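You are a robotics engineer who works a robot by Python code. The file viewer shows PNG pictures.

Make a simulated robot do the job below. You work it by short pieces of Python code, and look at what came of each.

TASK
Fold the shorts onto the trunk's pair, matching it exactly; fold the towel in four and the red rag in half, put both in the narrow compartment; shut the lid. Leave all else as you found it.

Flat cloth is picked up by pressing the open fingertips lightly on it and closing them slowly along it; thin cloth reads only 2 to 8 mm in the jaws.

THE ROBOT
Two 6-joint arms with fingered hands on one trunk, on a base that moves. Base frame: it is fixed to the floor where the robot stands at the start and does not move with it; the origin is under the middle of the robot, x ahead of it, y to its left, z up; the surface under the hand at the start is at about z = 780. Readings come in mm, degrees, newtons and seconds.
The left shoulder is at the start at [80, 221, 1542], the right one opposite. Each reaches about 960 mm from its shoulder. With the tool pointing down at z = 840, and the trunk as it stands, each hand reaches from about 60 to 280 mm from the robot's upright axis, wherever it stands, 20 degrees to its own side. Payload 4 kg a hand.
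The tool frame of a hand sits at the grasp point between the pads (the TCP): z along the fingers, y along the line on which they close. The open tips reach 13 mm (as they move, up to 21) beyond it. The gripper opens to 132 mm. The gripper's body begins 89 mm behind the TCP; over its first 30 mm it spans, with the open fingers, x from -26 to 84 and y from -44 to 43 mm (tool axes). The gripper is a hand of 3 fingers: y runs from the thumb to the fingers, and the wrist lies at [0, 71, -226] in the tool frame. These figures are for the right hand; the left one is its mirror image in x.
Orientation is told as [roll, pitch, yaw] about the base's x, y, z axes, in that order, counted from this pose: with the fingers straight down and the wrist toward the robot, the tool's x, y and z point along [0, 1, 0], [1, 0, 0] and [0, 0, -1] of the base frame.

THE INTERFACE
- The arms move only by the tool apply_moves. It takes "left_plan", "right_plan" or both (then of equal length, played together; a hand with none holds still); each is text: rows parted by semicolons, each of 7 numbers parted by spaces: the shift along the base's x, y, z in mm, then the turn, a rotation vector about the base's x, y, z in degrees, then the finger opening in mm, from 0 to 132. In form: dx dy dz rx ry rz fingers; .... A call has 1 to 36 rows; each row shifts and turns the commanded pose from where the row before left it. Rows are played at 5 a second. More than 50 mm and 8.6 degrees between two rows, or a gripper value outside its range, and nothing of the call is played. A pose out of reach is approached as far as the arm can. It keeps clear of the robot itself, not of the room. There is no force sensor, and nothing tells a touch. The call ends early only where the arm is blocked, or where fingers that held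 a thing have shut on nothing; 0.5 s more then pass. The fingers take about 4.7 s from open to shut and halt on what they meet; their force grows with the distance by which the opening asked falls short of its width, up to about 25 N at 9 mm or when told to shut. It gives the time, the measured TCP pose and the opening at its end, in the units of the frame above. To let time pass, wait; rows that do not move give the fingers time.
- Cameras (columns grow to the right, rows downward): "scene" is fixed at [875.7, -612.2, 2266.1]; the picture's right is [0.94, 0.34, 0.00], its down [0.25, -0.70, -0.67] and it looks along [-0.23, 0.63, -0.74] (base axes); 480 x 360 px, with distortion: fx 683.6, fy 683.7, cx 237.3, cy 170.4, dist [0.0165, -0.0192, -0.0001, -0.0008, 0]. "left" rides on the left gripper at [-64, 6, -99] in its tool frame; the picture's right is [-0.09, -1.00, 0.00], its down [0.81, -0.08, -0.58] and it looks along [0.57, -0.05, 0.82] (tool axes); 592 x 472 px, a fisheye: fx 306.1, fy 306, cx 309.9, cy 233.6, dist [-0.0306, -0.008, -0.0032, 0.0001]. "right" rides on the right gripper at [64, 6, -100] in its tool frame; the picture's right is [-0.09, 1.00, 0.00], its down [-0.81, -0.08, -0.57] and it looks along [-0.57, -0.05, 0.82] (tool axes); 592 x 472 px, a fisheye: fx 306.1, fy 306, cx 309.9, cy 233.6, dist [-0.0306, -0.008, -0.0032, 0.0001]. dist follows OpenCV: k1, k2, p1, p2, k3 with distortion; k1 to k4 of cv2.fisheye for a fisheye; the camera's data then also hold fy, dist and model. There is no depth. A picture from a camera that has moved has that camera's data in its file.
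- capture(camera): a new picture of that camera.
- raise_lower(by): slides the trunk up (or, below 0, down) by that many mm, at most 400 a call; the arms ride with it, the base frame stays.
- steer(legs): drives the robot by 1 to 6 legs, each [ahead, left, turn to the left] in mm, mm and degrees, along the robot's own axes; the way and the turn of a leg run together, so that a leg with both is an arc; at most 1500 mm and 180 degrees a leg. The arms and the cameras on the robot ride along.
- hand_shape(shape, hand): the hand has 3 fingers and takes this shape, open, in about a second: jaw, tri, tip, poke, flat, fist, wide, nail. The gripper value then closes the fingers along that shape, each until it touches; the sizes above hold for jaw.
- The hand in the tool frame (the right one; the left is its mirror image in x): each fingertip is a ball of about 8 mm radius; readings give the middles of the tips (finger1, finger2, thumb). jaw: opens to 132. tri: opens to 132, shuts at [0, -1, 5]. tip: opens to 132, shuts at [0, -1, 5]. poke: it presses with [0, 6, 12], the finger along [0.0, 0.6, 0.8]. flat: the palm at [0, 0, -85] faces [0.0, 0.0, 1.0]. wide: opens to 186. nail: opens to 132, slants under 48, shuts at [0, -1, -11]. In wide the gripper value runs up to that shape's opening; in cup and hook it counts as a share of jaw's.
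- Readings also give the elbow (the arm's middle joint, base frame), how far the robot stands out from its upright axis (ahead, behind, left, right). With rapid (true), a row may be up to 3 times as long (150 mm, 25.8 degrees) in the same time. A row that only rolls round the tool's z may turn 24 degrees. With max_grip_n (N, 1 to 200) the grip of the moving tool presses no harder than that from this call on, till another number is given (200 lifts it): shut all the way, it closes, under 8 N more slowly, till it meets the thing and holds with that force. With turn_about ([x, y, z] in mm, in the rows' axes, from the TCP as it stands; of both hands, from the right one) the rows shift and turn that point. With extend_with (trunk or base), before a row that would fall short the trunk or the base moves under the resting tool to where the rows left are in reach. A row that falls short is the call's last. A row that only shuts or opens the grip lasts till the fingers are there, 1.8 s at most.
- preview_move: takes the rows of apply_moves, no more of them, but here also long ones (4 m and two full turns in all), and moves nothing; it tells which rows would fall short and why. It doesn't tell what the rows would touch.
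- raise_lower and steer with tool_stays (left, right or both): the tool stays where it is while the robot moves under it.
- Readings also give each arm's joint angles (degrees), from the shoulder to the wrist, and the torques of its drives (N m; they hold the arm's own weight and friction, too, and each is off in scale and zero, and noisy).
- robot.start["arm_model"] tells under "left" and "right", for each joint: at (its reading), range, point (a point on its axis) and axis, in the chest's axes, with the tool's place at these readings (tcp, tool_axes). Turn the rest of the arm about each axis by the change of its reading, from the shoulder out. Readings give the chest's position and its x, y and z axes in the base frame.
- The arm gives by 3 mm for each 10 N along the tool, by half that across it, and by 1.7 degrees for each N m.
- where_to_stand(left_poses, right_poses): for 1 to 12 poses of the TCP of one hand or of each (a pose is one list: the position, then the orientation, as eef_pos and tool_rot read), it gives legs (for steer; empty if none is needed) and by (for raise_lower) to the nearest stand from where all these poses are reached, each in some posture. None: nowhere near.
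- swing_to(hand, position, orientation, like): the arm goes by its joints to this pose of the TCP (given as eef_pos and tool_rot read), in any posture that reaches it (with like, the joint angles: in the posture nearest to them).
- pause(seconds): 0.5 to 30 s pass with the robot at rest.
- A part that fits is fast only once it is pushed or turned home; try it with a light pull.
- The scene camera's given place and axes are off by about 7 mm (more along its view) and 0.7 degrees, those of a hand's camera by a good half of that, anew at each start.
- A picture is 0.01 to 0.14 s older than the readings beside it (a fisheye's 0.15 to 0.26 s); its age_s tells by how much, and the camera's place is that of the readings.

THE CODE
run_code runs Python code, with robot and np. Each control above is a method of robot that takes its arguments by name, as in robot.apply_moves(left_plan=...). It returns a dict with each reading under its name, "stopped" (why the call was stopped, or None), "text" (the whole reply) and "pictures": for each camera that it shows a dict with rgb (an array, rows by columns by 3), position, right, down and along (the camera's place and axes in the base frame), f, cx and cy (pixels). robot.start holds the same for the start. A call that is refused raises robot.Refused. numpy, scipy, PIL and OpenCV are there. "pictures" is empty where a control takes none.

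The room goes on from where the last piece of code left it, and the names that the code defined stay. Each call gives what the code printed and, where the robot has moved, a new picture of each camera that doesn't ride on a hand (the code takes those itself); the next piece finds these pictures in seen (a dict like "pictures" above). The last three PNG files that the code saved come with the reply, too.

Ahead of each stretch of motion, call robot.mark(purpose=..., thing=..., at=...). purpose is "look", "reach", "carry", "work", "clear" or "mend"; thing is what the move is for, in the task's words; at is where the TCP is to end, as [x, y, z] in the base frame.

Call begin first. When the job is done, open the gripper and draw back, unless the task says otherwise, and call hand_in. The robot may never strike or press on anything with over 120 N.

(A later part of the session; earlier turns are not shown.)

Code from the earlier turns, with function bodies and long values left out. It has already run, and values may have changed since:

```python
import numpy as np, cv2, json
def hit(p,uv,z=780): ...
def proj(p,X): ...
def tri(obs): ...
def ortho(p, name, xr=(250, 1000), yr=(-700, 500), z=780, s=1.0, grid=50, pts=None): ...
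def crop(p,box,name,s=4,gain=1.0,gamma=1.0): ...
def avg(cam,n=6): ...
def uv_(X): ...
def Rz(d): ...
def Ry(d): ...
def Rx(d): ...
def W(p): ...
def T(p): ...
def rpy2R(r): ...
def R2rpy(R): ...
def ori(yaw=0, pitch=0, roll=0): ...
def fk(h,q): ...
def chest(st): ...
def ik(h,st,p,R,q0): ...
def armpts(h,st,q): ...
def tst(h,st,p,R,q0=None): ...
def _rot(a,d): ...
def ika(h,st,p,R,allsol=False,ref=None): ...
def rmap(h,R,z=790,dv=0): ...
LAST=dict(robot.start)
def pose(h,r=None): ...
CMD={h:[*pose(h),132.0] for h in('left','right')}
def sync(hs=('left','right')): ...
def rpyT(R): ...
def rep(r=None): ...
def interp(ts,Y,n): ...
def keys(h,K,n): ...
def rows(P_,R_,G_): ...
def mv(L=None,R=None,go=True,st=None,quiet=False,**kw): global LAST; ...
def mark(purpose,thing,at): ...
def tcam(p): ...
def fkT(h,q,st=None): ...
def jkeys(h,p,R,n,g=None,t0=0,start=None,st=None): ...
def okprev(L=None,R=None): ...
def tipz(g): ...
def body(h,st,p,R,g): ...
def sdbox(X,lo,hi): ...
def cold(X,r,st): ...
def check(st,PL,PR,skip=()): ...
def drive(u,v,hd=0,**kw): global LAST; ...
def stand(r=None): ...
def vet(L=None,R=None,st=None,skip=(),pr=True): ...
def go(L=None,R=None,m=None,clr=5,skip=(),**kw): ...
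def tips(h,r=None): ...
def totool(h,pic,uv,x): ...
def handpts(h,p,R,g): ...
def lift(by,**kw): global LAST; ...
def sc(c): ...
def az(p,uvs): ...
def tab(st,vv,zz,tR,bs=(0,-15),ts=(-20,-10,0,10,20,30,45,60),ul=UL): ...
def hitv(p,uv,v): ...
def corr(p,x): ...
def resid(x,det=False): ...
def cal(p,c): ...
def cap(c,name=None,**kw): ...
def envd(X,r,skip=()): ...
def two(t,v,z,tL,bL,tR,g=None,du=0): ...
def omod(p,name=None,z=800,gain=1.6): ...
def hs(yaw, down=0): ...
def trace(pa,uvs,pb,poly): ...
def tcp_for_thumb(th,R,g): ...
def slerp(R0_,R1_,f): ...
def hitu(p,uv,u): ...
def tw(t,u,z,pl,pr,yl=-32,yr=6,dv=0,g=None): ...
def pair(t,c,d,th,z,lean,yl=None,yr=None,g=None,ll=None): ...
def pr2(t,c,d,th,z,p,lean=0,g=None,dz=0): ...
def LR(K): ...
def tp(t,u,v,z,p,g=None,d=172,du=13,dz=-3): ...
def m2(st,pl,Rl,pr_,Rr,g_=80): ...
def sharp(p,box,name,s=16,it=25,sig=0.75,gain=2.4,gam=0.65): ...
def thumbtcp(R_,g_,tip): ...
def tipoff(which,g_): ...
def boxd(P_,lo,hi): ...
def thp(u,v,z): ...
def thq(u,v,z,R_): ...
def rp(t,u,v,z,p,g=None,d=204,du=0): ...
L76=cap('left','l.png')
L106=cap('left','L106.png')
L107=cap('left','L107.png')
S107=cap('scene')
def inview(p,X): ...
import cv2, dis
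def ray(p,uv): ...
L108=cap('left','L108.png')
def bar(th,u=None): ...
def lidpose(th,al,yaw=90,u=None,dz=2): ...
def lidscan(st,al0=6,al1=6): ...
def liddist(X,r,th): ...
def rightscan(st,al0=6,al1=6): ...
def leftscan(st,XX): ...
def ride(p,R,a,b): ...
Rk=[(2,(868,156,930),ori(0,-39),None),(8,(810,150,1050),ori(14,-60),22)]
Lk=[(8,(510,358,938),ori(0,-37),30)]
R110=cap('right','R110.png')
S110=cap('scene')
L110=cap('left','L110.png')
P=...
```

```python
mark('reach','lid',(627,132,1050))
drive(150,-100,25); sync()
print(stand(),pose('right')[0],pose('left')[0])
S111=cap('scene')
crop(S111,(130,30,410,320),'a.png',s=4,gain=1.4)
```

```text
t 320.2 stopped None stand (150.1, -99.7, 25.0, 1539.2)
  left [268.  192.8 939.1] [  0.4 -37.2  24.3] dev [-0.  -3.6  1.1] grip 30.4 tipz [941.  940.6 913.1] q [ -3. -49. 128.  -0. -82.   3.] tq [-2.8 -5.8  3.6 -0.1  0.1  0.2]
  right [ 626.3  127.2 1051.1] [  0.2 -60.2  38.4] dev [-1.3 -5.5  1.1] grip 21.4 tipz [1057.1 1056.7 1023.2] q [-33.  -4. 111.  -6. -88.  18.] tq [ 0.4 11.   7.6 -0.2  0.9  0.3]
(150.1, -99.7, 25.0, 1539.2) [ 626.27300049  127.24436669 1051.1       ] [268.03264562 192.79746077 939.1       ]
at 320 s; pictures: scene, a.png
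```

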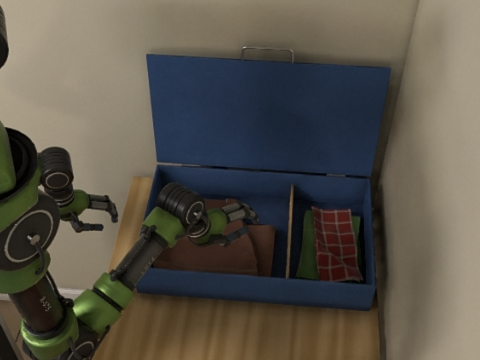

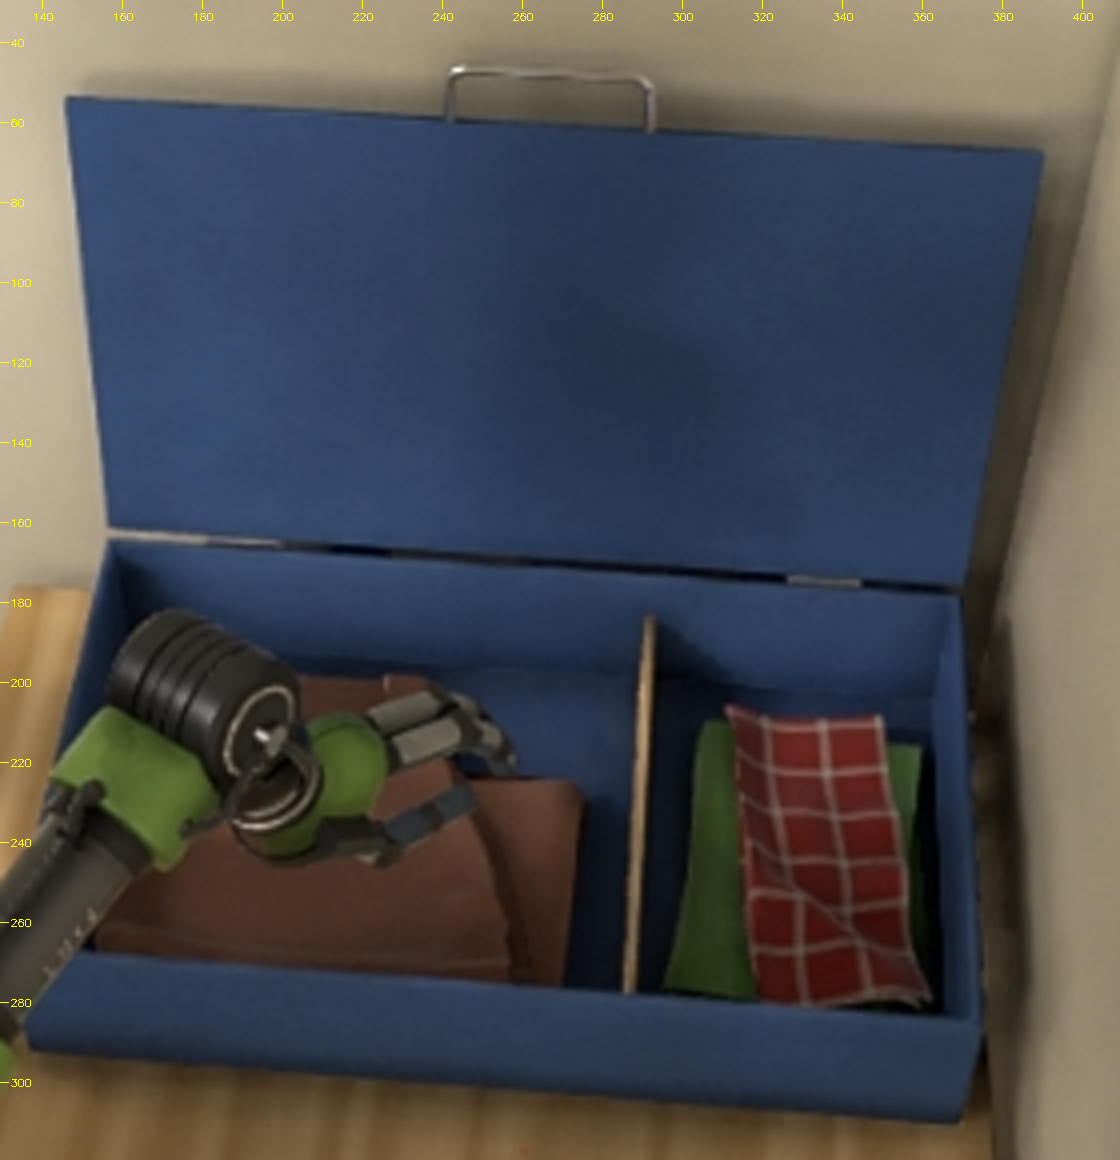

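```python
R111=cap('right')
Rk=[(5,(636,270,1215),ori(70,-76),22),(8,(642,370,1284),ori(90,-84),22)]
vet(None,Rk); okprev(None,Rk)
go(None,Rk,('reach','lid',(642,370,1284)))
R112=cap('right','R112.png'); S112=cap('scene')
crop(R111,(0,0,592,472),'R111.png',s=2)
```

```text
{'mL': (17, 0), 'mR': (27, 0), 'arms': (226, 0), 'col': (54, 0), 'env': (76, 'Ltnear', 0), 'step': [57.2, 9.2]}
{'mL': (17, 0), 'mR': (27, 0), 'arms': (226, 0), 'col': (54, 0), 'env': (76, 'Ltnear', 0), 'step': [57.2, 9.2]}
Traceback (most recent call last):
  File "code180", line 4, in <module>
    go(None,Rk,('reach','lid',(642,370,1284)))
    ~~^^^^^^^^^^^^^^^^^^^^^^^^^^^^^^^^^^^^^^^^
  File "code16", line 16, in go
    return mv(L,R,quiet=True,**kw)
  File "code8", line 56, in mv
    r=robot.apply_moves(**plans,**kw); LAST=r
Refused: row 3 steps farther than a row can; nothing moved
at 320 s; pictures: scene
```

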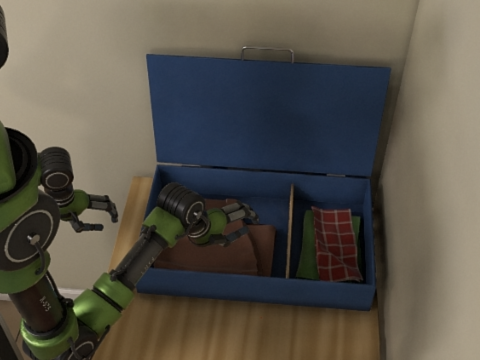

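```python
print(np.round(CMD['right'][0]),np.round(pose('right')[0]))
Rk=[(7,(636,275,1220),ori(72,-76),22),(11,(642,370,1284),ori(90,-84),22)]
r=vet(None,Rk)
go(None,Rk,('reach','lid',(642,370,1284)))
R112=cap('right','R112.png'); S112=cap('scene')
crop(R111,(0,0,592,472),'R111.png',s=2)
```

```text
[ 626.  127. 1051.] [ 626.  127. 1051.]
{'mL': (17, 0), 'mR': (26, 4), 'arms': (226, 0), 'col': (54, 0), 'env': (76, 'Ltnear', 0), 'step': [42.7, 7.0]}
{'mL': (17, 0), 'mR': (26, 4), 'arms': (226, 0), 'col': (54, 0), 'env': (76, 'Ltnear', 0), 'step': [42.7, 7.0]}
t 323.0 stopped None stand (150.1, -99.6, 25.0, 1539.2)
  left [268.8 194.6 938.5] [  0.3 -37.1  24.3] dev [ 0.8  1.8 -0.6] grip 30.4 tipz [940.4 940.  912.6] q [ -3. -49. 128.  -0. -82.   3.] tq [-2.3 -6.3  4.7 -0.2 -0.1 -0. ]
  right [ 642.9  372.2 1282.9] [ -0.1 -84.   90.1] dev [ 0.9  2.2 -1.1] grip 21.4 tipz [1293.6 1293.4 1254.1] q [-27.  30.  91.  25. -84. -32.] tq [ 0.4 22.2  7.1  0.5  1.2  0.3]
at 323 s; pictures: scene, R112.png, R111.png
```

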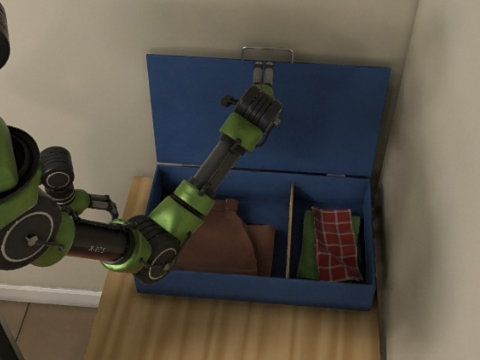

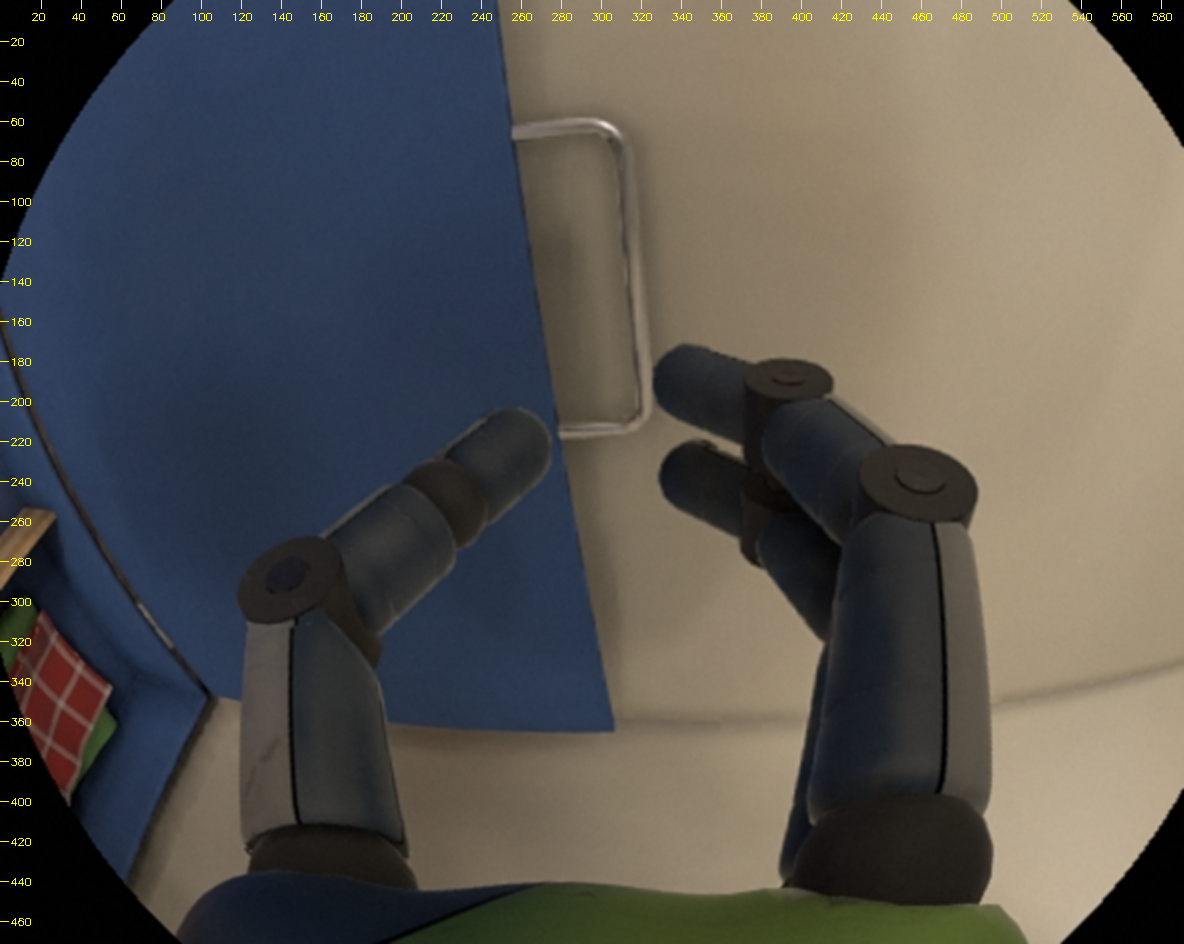

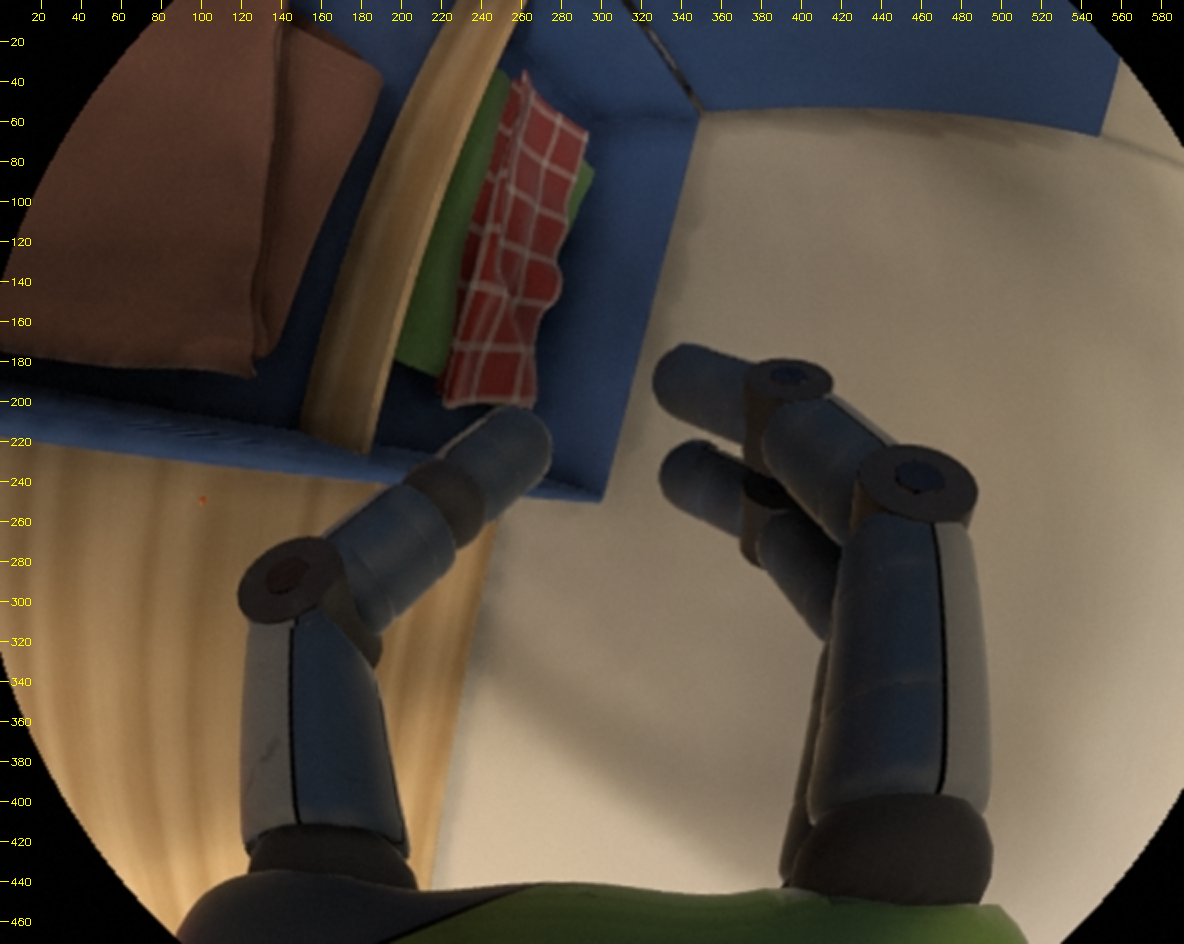

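```python
crop(R112,(240,45,340,230),'a.png',s=6,gain=1.1)
crop(L110,(380,300,560,440),'b.png',s=6,gain=1.4)
crop(L107,(220,255,300,320),'c.png',s=10,gain=1.3)
Q={'far foot':[(L76,(78,350.3)),(S107,(291.7,62.6)),(R112,(278.5,215.5))],'near foot':[(L76,(91.6,412.6)),(S107,(241.9,60)),(R112,(255.5,65.5))],
'far top':[(L76,(64,356)),(S107,(291.8,49.6)),(R112,(322,213))],'near top':[(L76,(76,417.8)),(S107,(242.0,46.6)),(R112,(311,61))],
'lid far corner':[(L76,(71,265)),(S107,(390.3,66.8)),(R112,(306.5,365)),(R111,(549,67.5))]}
for k,v in Q.items(): print(k,tri(v),tri(v[1:]),tri([v[0],v[2]]))
```

```text
far foot (array([ 703. ,  476.2, 1243.8]), [1.0, 2.7, 2.5]) (array([ 702.6,  473.6, 1245.2]), [2.4, 2.4]) (array([ 705.2,  480.6, 1245. ]), [0.4, 0.4])
near foot (array([ 582.9,  476. , 1243.9]), [1.8, 3.0, 2.5]) (array([ 583.8,  465. , 1249.4]), [1.2, 1.2]) (array([ 583.3,  480.3, 1245.2]), [0.1, 0.1])
far top (array([ 702.3,  478.9, 1278.6]), [1.7, 1.4, 2.7]) (array([ 701.1,  475.1, 1281. ]), [1.2, 1.2]) (array([ 707.3,  485.8, 1280.3]), [0.7, 0.7])
near top (array([ 583.8,  480.6, 1279.7]), [1.9, 2.4, 3.4]) (array([ 584.4,  470.9, 1284. ]), [0.2, 0.2]) (array([ 585.5,  487.3, 1281.7]), [0.8, 0.8])
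lid far corner (array([ 938.6,  475.1, 1244.5]), [2.2, 1.4, 3.2, 2.6]) (array([ 938. ,  475.2, 1245.2]), [0.8, 2.7, 3.1]) (array([ 946.1,  480.6, 1244.7]), [2.0, 2.0])
at 323 s; pictures: a.png, b.png, c.png
```

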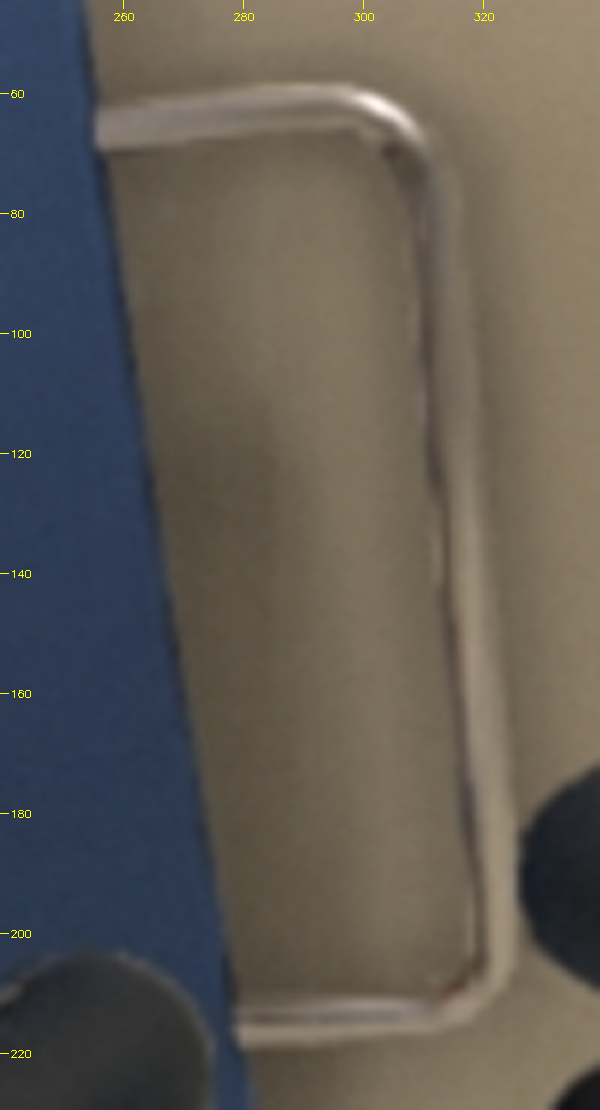

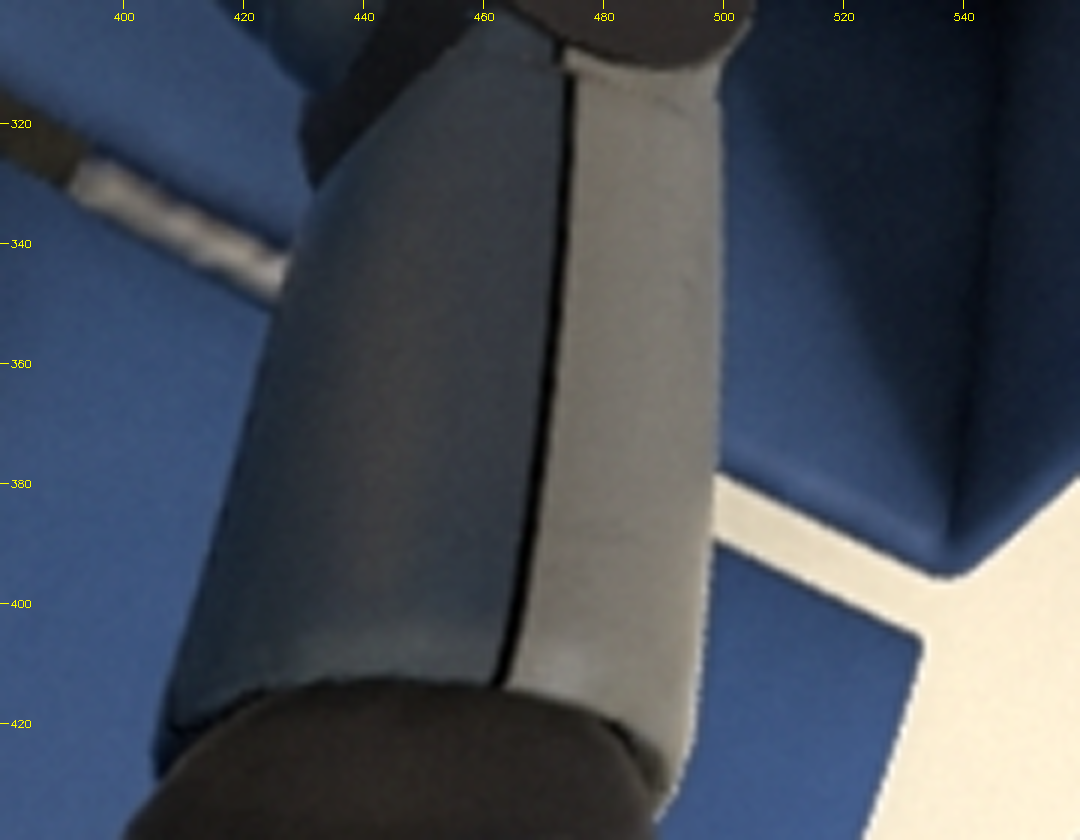

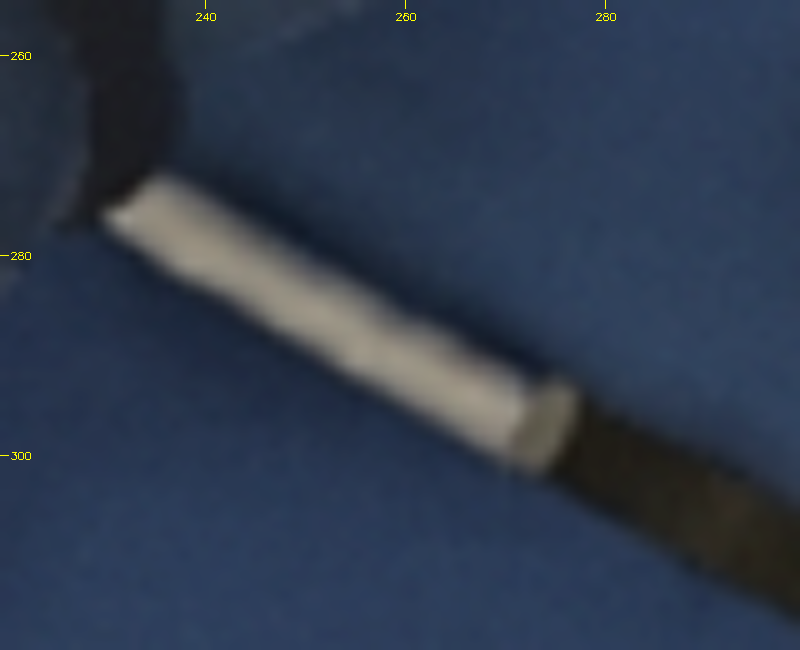

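```python
print('hinge',tri([(L107,(274,297)),(L106,(230,398.5)),(L108,(251,364))]),tri([(L107,(274,297)),(L106,(230,398.5)),(L108,(251,364)),(S107,(326.5,174.3)),(R112,(70,302))]))
for v in (470,475,480,485,490):
    A=hitv(R112,[(255.5,65.5),(278.5,215.5),(311,61),(322,213),(314.5,110),(318.5,160),(306.5,365)],v); print(v,np.round(A,1).tolist(), round(A[1][0]-A[0][0],1))
```

```text
hinge (array([818.7, 440.4, 892.8]), [0.8, 0.1, 0.8]) (array([821.9, 447.3, 889.7]), [2.2, 1.1, 0.5, 3.2, 4.8])
470 [[583.0, 470.0, 1248.0], [698.0, 470.0, 1248.0], [584.0, 470.0, 1284.0], [697.0, 470.0, 1282.0], [618.0, 470.0, 1283.0], [654.0, 470.0, 1283.0], [924.0, 470.0, 1248.0]] 115.0
475 [[583.0, 475.0, 1247.0], [701.0, 475.0, 1247.0], [584.0, 475.0, 1284.0], [700.0, 475.0, 1282.0], [619.0, 475.0, 1283.0], [655.0, 475.0, 1283.0], [932.0, 475.0, 1246.0]] 118.0
480 [[583.0, 480.0, 1245.0], [704.0, 480.0, 1245.0], [585.0, 480.0, 1283.0], [703.0, 480.0, 1281.0], [620.0, 480.0, 1282.0], [657.0, 480.0, 1282.0], [941.0, 480.0, 1245.0]] 121.0
485 [[583.0, 485.0, 1244.0], [708.0, 485.0, 1244.0], [585.0, 485.0, 1282.0], [706.0, 485.0, 1281.0], [621.0, 485.0, 1282.0], [659.0, 485.0, 1281.0], [950.0, 485.0, 1244.0]] 125.0
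490 [[584.0, 490.0, 1242.0], [711.0, 490.0, 1242.0], [585.0, 490.0, 1282.0], [709.0, 490.0, 1280.0], [622.0, 490.0, 1281.0], [661.0, 490.0, 1281.0], [959.0, 490.0, 1242.0]] 127.0
at 323 s; pictures: none, as the robot has not moved
```

```python
go(None,[(3,(642,443.5,1287.3),ori(90,-84),22)],('reach','lid',(643,481,1283)),skip=('lid',))
R113=cap('right','R113.png')
crop(R113,(200,0,360,300),'a.png',s=4,gain=1.1)
```

```text
{'mL': (17, 0), 'mR': (30, 0), 'arms': (232, 3), 'col': (54, 0), 'env': (32, 'Rwalll', 3), 'step': [35.4, 0.0]}
t 324.1 stopped None stand (150.1, -99.6, 25.0, 1539.2)
  left [268.7 194.6 938.5] [  0.3 -37.1  24.3] dev [ 0.7  1.8 -0.6] grip 30.4 tipz [940.4 940.  912.6] q [ -3. -49. 128.  -0. -82.   3.] tq [-2.1 -6.4  3.1 -0.1  0.  -0.1]
  right [ 642.9  445.6 1286.7] [ -0. -84.  90.] dev [ 0.9  2.1 -0.6] grip 21.4 tipz [1297.4 1297.2 1257.9] q [-32.  39.  76.  23. -77. -31.] tq [-0.  24.7  7.3  0.3  1.1  0.4]
at 324 s; pictures: scene, R113.png, a.png
```

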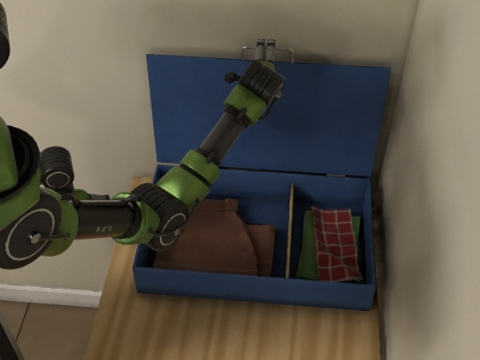

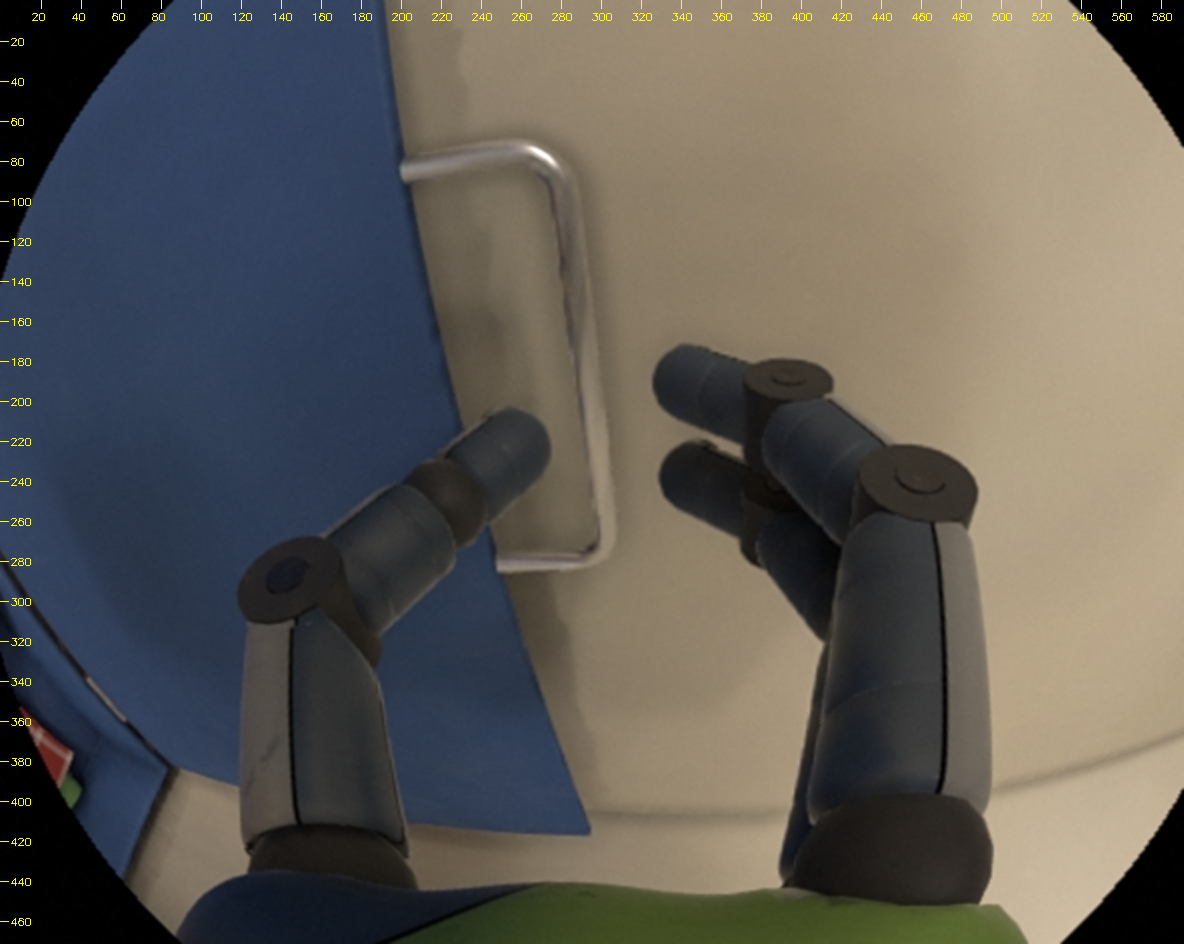

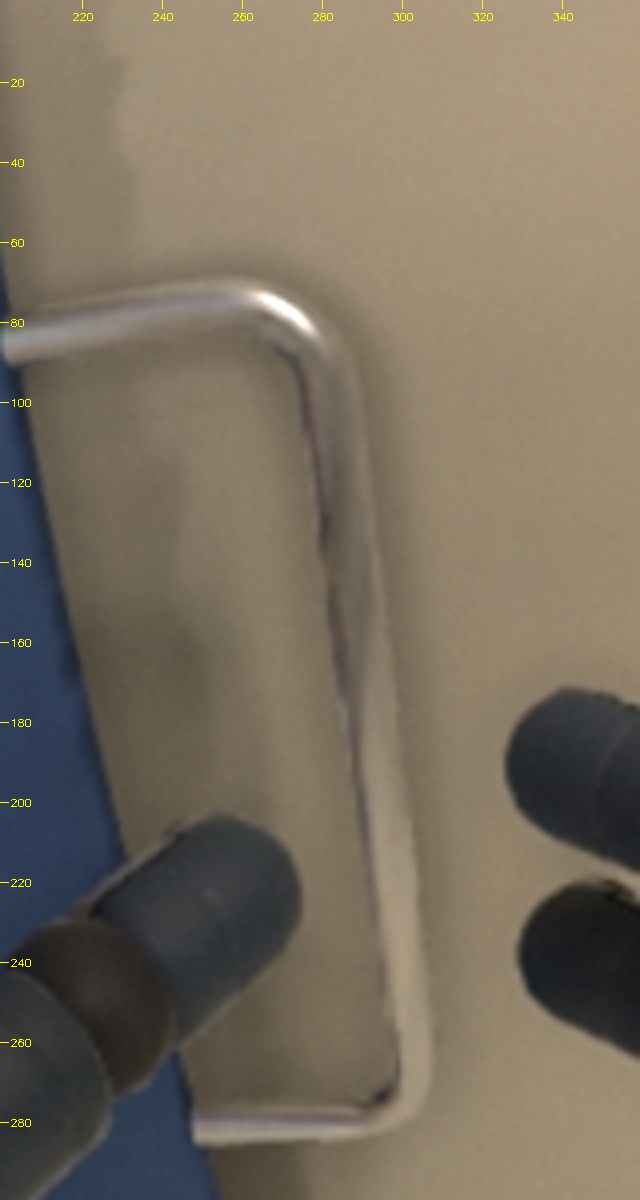

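```python
Q={'far foot':[(R112,(278.5,215.5)),(R113,(248,281.3))],'near foot':[(R112,(255.5,65.8)),(R113,(200.8,84.5))],
'far top':[(R112,(322,213)),(R113,(304,280.5))],'near top':[(R112,(310.5,61.5)),(R113,(279,74))],'corner':[(R112,(306.5,365)),(R113,(294.5,416.5))],
'hinge':[(R112,(70,302)),(R113,(44,339)),(L107,(274,297)),(L106,(230,398.5))],'hinge2':[(R112,(86,324)),(R113,(62,360))]}
for k,v in Q.items(): print(k,tri(v))
p,R=pose('right')
for v in (480,483,486):
    A=np.array(hitv(R113,[(286,130),(291,170),(297,220)],v)); print(v,np.round(A,1).tolist(), np.round((A-p)@R,1).tolist())
print('tips',LAST['right_fingertips'])
for t in LAST['right_fingertips']: print(np.round(proj(R113,p+R@np.array(t)),1))
print('wall corner',hitu(R113,[(300,406),(350,408.5)],955),hitu(R112,[(310,359),(380,360)],955))
```

```text
far foot (array([ 697.4,  468.8, 1248.3]), [0.3, 0.3])
near foot (array([ 583.4,  467.7, 1248.9]), [0.4, 0.4])
far top (array([ 696.7,  470. , 1282.1]), [0.4, 0.4])
near top (array([ 584.2,  460.1, 1284.9]), [0.2, 0.2])
corner (array([ 915. ,  465.3, 1248.6]), [0.7, 0.7])
hinge (array([822.3, 445.6, 891.4]), [4.6, 3.5, 3.2, 1.8])
hinge2 (array([845.5, 432. , 932.8]), [1.0, 1.0])
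480 [[613.0, 480.0, 1281.0], [633.0, 480.0, 1281.0], [662.0, 480.0, 1280.0]] [[29.9, -2.1, 34.8], [9.9, -2.1, 34.8], [-19.1, -3.1, 34.9]]
483 [[613.0, 483.0, 1280.0], [634.0, 483.0, 1280.0], [664.0, 483.0, 1280.0]] [[29.9, -2.8, 37.9], [8.9, -2.8, 37.9], [-21.1, -2.8, 37.9]]
486 [[614.0, 486.0, 1279.0], [636.0, 486.0, 1279.0], [666.0, 486.0, 1279.0]] [[28.9, -3.4, 41.0], [6.9, -3.4, 41.0], [-23.1, -3.4, 41.0]]
tips [[12.4, 19.4, 5.7], [-12.2, 19.3, 6.2], [-0.2, -20.4, 4.5]]
[[341.1 189.1]]
[[342.8 238.7]]
[[247.8 224.9]]
wall corner [[ 955.  496. 1246.]
 [ 955.  495. 1310.]] [[ 955.  498. 1247.]
 [ 955.  498. 1346.]]
at 324 s; pictures: none, as the robot has not moved
```

```python
R114=cap('right')
print(R113['age_s'],R114['age_s'],R112['age_s'],np.round(R113['position'],1),np.round(R114['position'],1))
def shift(a,b,box):
    x0,y0,x1,y1=box
    A=cv2.cvtColor(a['rgb'],cv2.COLOR_RGB2GRAY)[y0:y1,x0:x1].astype(np.float32);B=cv2.cvtColor(b['rgb'],cv2.COLOR_RGB2GRAY)[y0:y1,x0:x1].astype(np.float32)
    return cv2.phaseCorrelate(A,B)
print(shift(R113,R114,(180,50,310,120)),shift(R113,R114,(235,262,320,300)))
def hv(p,uvs,v):
    d=ray(p,uvs); o=np.array(p['position']); return o+d*((v-o[1])/d[:,1])[:,None]
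for v in (468,472,476,480):
    A=hv(R113,[(200.8,84.5),(248,281.3),(294.5,416.5)],v); B=hv(R112,[(255.5,65.8),(278.5,215.5),(306.5,365)],v)
    print(v,np.round(A,1).tolist(),round(A[1,0]-A[0,0],1),'|',np.round(B,1).tolist(),round(B[1,0]-B[0,0],1))
print('scene',np.round(hv(S107,[(146.3,53.8),(241.9,60),(291.7,62.6),(390.3,66.8)],476),1))
```

```text
0.242 0.242 0.261 [ 575.5  345.8 1309.8] [ 575.5  345.8 1309.8]
((0.5154716118113072, -0.0442977293486706), 0.9942468750133436) ((0.03378117809510428, 0.03253107550070666), 0.9754208963447147)
468 [[583.9, 468.0, 1248.8], [696.4, 468.0, 1248.4], [922.4, 468.0, 1246.6]] 112.5 | [[583.0, 468.0, 1248.8], [697.0, 468.0, 1248.8], [920.0, 468.0, 1248.5]] 114.0
472 [[584.2, 472.0, 1246.8], [700.3, 472.0, 1246.4], [933.7, 472.0, 1244.5]] 116.2 | [[583.2, 472.0, 1247.6], [699.5, 472.0, 1247.6], [927.0, 472.0, 1247.3]] 116.3
476 [[584.4, 476.0, 1244.9], [704.3, 476.0, 1244.4], [945.1, 476.0, 1242.4]] 119.8 | [[583.3, 476.0, 1246.4], [702.0, 476.0, 1246.4], [934.1, 476.0, 1246.2]] 118.7
480 [[584.7, 480.0, 1242.9], [708.2, 480.0, 1242.4], [956.5, 480.0, 1240.4]] 123.5 | [[583.5, 480.0, 1245.3], [704.5, 480.0, 1245.3], [941.1, 480.0, 1245.0]] 121.0
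scene [[ 351.4  476.  1243. ]
 [ 584.   476.  1240.3]
 [ 703.9  476.  1240.7]
 [ 937.4  476.  1244.2]]
at 324 s; pictures: none, as the robot has not moved
```

```python
print(tri([(R113,(44,339)),(L107,(274,297)),(L106,(230,398.5)),(L108,(251,364))]))
Bar=np.array([643,479.5,1281.0])
Rg=ori(90,-86); off=np.array([0.9,2.1,-0.6])
pg=Bar-Rg@np.array([0,-1.0,2.3])-off
print(pg)
pm=pg-Rg[:,2]*16
go(None,[(2,pm,Rg,14),(4,pg,Rg,14),(5,pg,Rg,0)],('reach','lid',tuple(pg)),skip=('lid','walll'))
R115=cap('right','R115.png'); print(LAST['right_fingertips'])
```

```text
(array([820.3, 442.2, 892.4]), [3.0, 1.9, 0.9, 0.4])
[ 642.1         475.17535916 1282.75800394]
{'mL': (17, 0), 'mR': (38, 0), 'arms': (231, 2), 'col': (54, 0), 'env': (76, 'Ltnear', 0), 'step': [10.0, 1.0]}
t 327.4 stopped stopped in row 5 (right hand): the held thing left the tool; the commanded pose is now the measured one stand (150.1, -99.6, 25.0, 1539.2)
  left [268.8 194.9 938.4] [  0.3 -37.1  24.3] dev [ 0.8  2.1 -0.7] grip 30.4 tipz [940.3 939.9 912.5] q [ -3. -49. 128.  -0. -82.   3.] tq [-2.7 -5.6  4.3 -0.1 -0.1  0.1]
  right [ 642.6  477.8 1281.5] [  2.8 -85.8  87.1] dev [ 0.5  2.6 -1.3] grip 0.0 tipz [1275.7 1276.2 1264.3] q [-33.  43.  67.  24. -70. -32.] tq [ 0.4 25.5  8.   0.4  1.   0.3]
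time: 327.4
left_eef_pos: [209.2, 257.8, 938.4]
left_tool_rot: [0.3, -37.1, 39.3]
left_grip_width: 30.4
left_shape: jaw
left_fingertips: [[-12.5, 23.7, 5.5], [12.1, 22.2, 5.0], [-0.1, -24.2, 4.2]]
left_joint angles: [-3.2, -48.8, 0.0, 127.8, -0.2, -81.9, 2.9]
left_joint torques: [-2.69, -5.63, 0.38, 4.26, -0.14, -0.11, 0.06]
left_elbow: [-116.0, 8.0, 1264.0]
right_eef_pos: [497.0, 627.8, 1281.5]
right_tool_rot: [2.8, -85.8, 102.1]
right_grip_width: 0.0
right_shape: jaw
right_fingertips: [[11.6, 2.6, 5.4], [-12.2, 3.0, 3.5], [0.4, -9.0, 2.5]]
right_joint angles: [-33.2, 42.7, 0.0, 67.1, 23.8, -70.3, -31.8]
right_joint torques: [0.39, 25.46, 0.24, 7.99, 0.35, 1.05, 0.33]
right_elbow: [456.0, 9
[[11.6, 2.6, 5.4], [-12.2, 3.0, 3.5], [0.4, -9.0, 2.5]]
at 327 s; pictures: scene, R115.png
```

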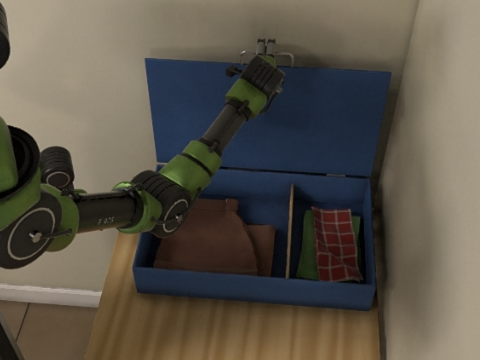

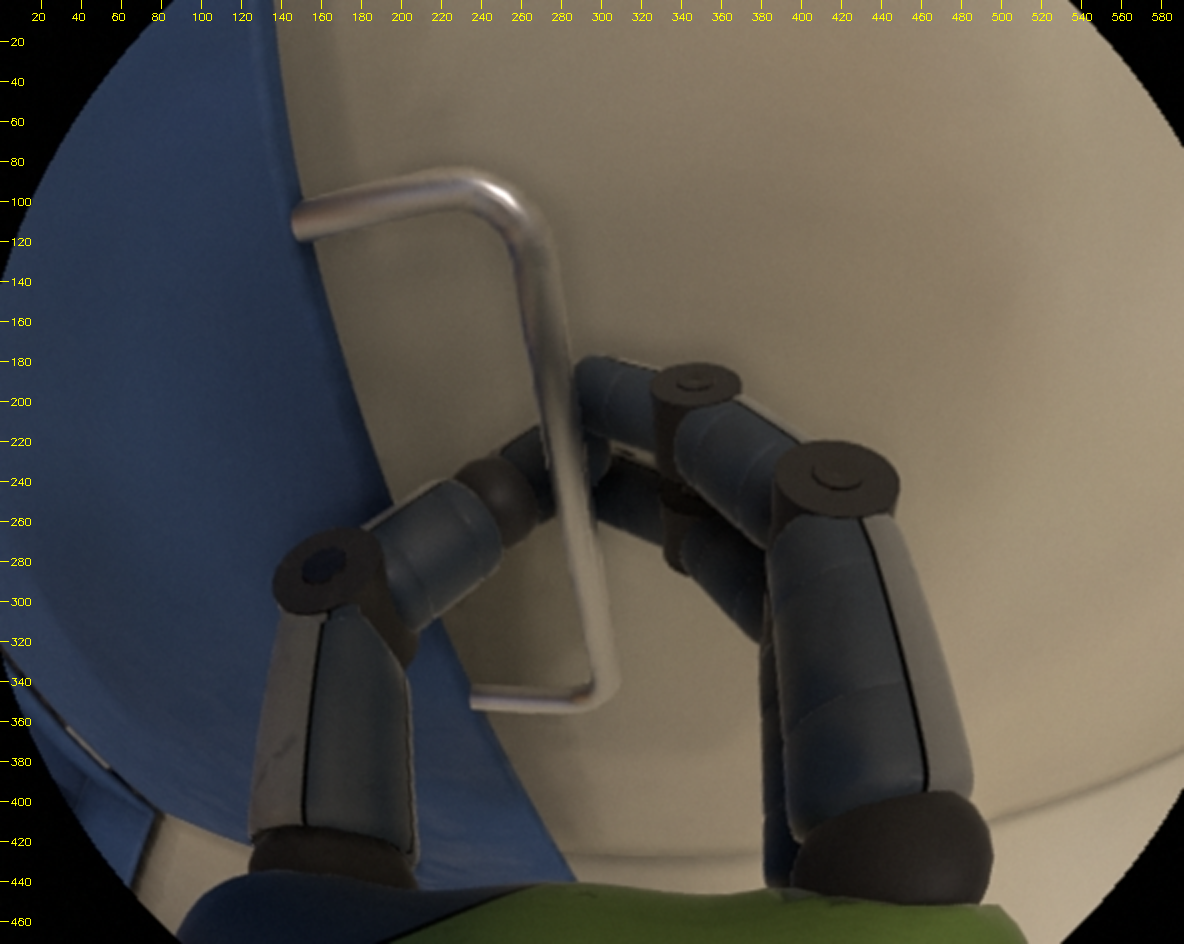

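```python
p,R=pose('right')
def onx(pic,uv,x):
    d=ray(pic,[uv])[0]@R; o=(np.array(pic['position'])-p)@R; return o+d*(x-o[0])/d[0]
for n,uv,x in [('th tip',(283,228),0),('th j1',(247,251),0),('th knuckle',(163,283),9),('f tip',(305,196),12),('f j1',(346,191),20),('f knuckle',(417,238),22),('near foot',(151,110),59.5),('far foot',(235,347),-60.5),('far top',(303,349),-60.5)]:
    q=onx(R115,uv,x); print(n,np.round(q,1),np.round(p+R@q,1))
crop(R115,(180,160,400,340),'a.png',s=5,gain=1.8)
S115=cap('scene'); crop(S115,(130,30,410,120),'b.png',s=4,gain=1.5)
st=stand()
for th in (92,88,84,75,60,45):
    print(th,[ (al,round(ika('right',st,*lidpose(th,al))[1])) for al in (4,20,30,40,50,60)], [round(ika('right',st[:3]+(1585,),*lidpose(th,al))[1]) for al in (40,50,60)])
```

```text
th tip [ 0.  -4.9 -0.4] [ 642.5  477.1 1276.6]
th j1 [  0.  -17.5 -14. ] [ 642.5  462.5 1265. ]
th knuckle [  9.  -39.5 -39.8] [ 633.3  435.2 1245.1]
f tip [12.   5.1  2.8] [ 630.6  480.9 1286.4]
f j1 [ 20.   19.9 -11. ] [ 622.6  468.3 1302.2]
f knuckle [ 22.   35.1 -42.4] [ 620.6  438.1 1319.7]
near foot [ 59.5 -28.9 -31.2] [ 582.9  444.6 1255.2]
far foot [-60.5 -38.3 -16. ] [ 702.9  458.9 1244.3]
far top [-60.5  -2.9 -17.7] [ 703.   459.8 1279.7]
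92 [(4, 42), (20, 26), (30, 17), (40, 12), (50, 11), (60, -26)] [17, 17, -29]
88 [(4, 39), (20, 22), (30, 13), (40, 7), (50, 3), (60, -2)] [12, 8, -5]
84 [(4, 36), (20, 19), (30, 10), (40, 3), (50, -2), (60, -3)] [8, 3, 2]
75 [(4, 32), (20, 14), (30, 5), (40, -4), (50, -10), (60, -14)] [2, -5, -9]
60 [(4, 30), (20, 12), (30, 1), (40, -8), (50, -15), (60, -21)] [-1, -9, -15]
45 [(4, 32), (20, 15), (30, 5), (40, -4), (50, -13), (60, -19)] [3, -6, -13]
at 327 s; pictures: a.png, b.png
```

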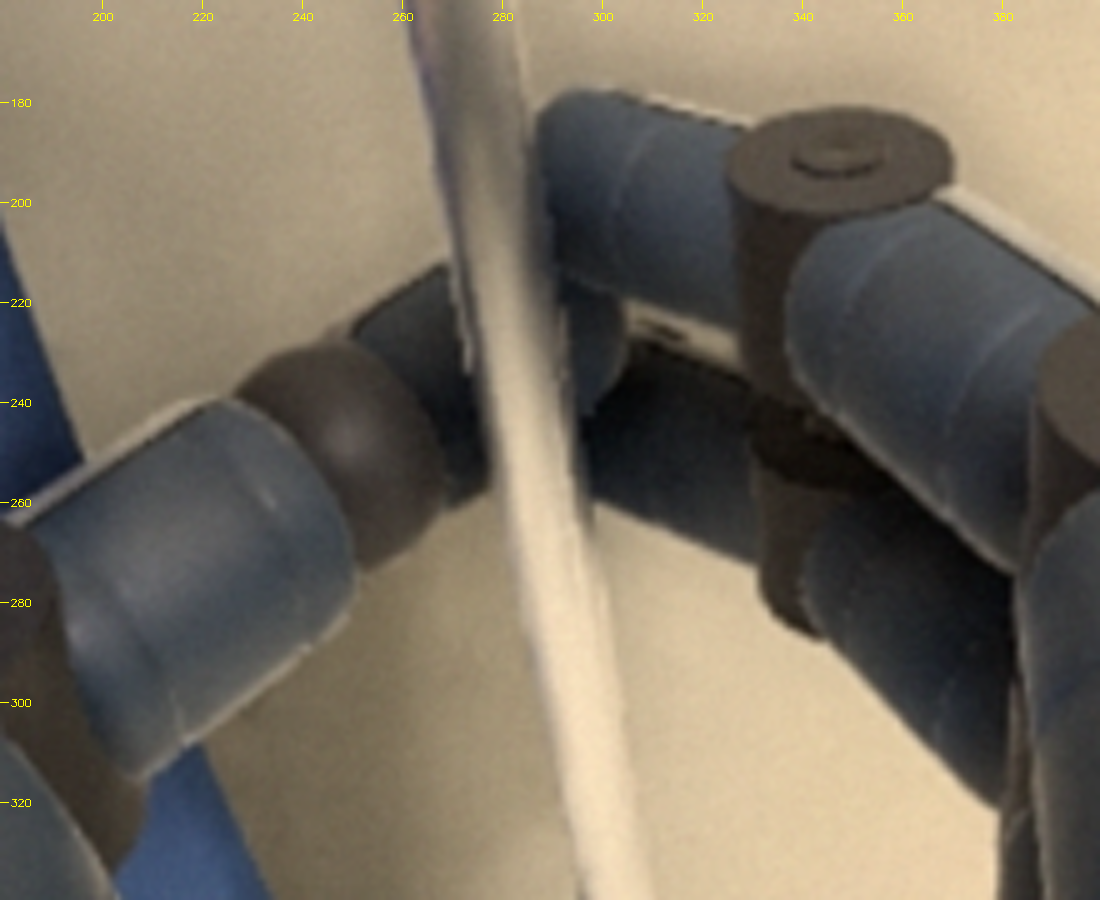

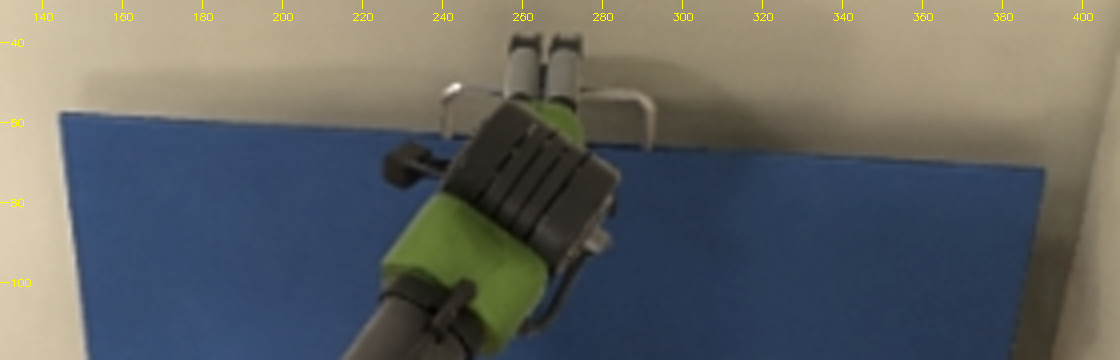

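```python
r=robot.capture(camera='right'); print(r.get('right_fingertips'),r.get('right_grip_width'),r.get('right_joint torques'),r.get('right_eef_pos'),r.get('time'))
R116=cap('right','R116.png')
print(shift(R115,R116,(140,70,290,140)))
crop(R116,(200,150,400,370),'a.png',s=5,gain=1.8)
```

```text
None None None None None
((0.09007318796876973, -0.02869786947174191), 0.9902730566483957)
at 327 s; pictures: R116.png, a.png
```

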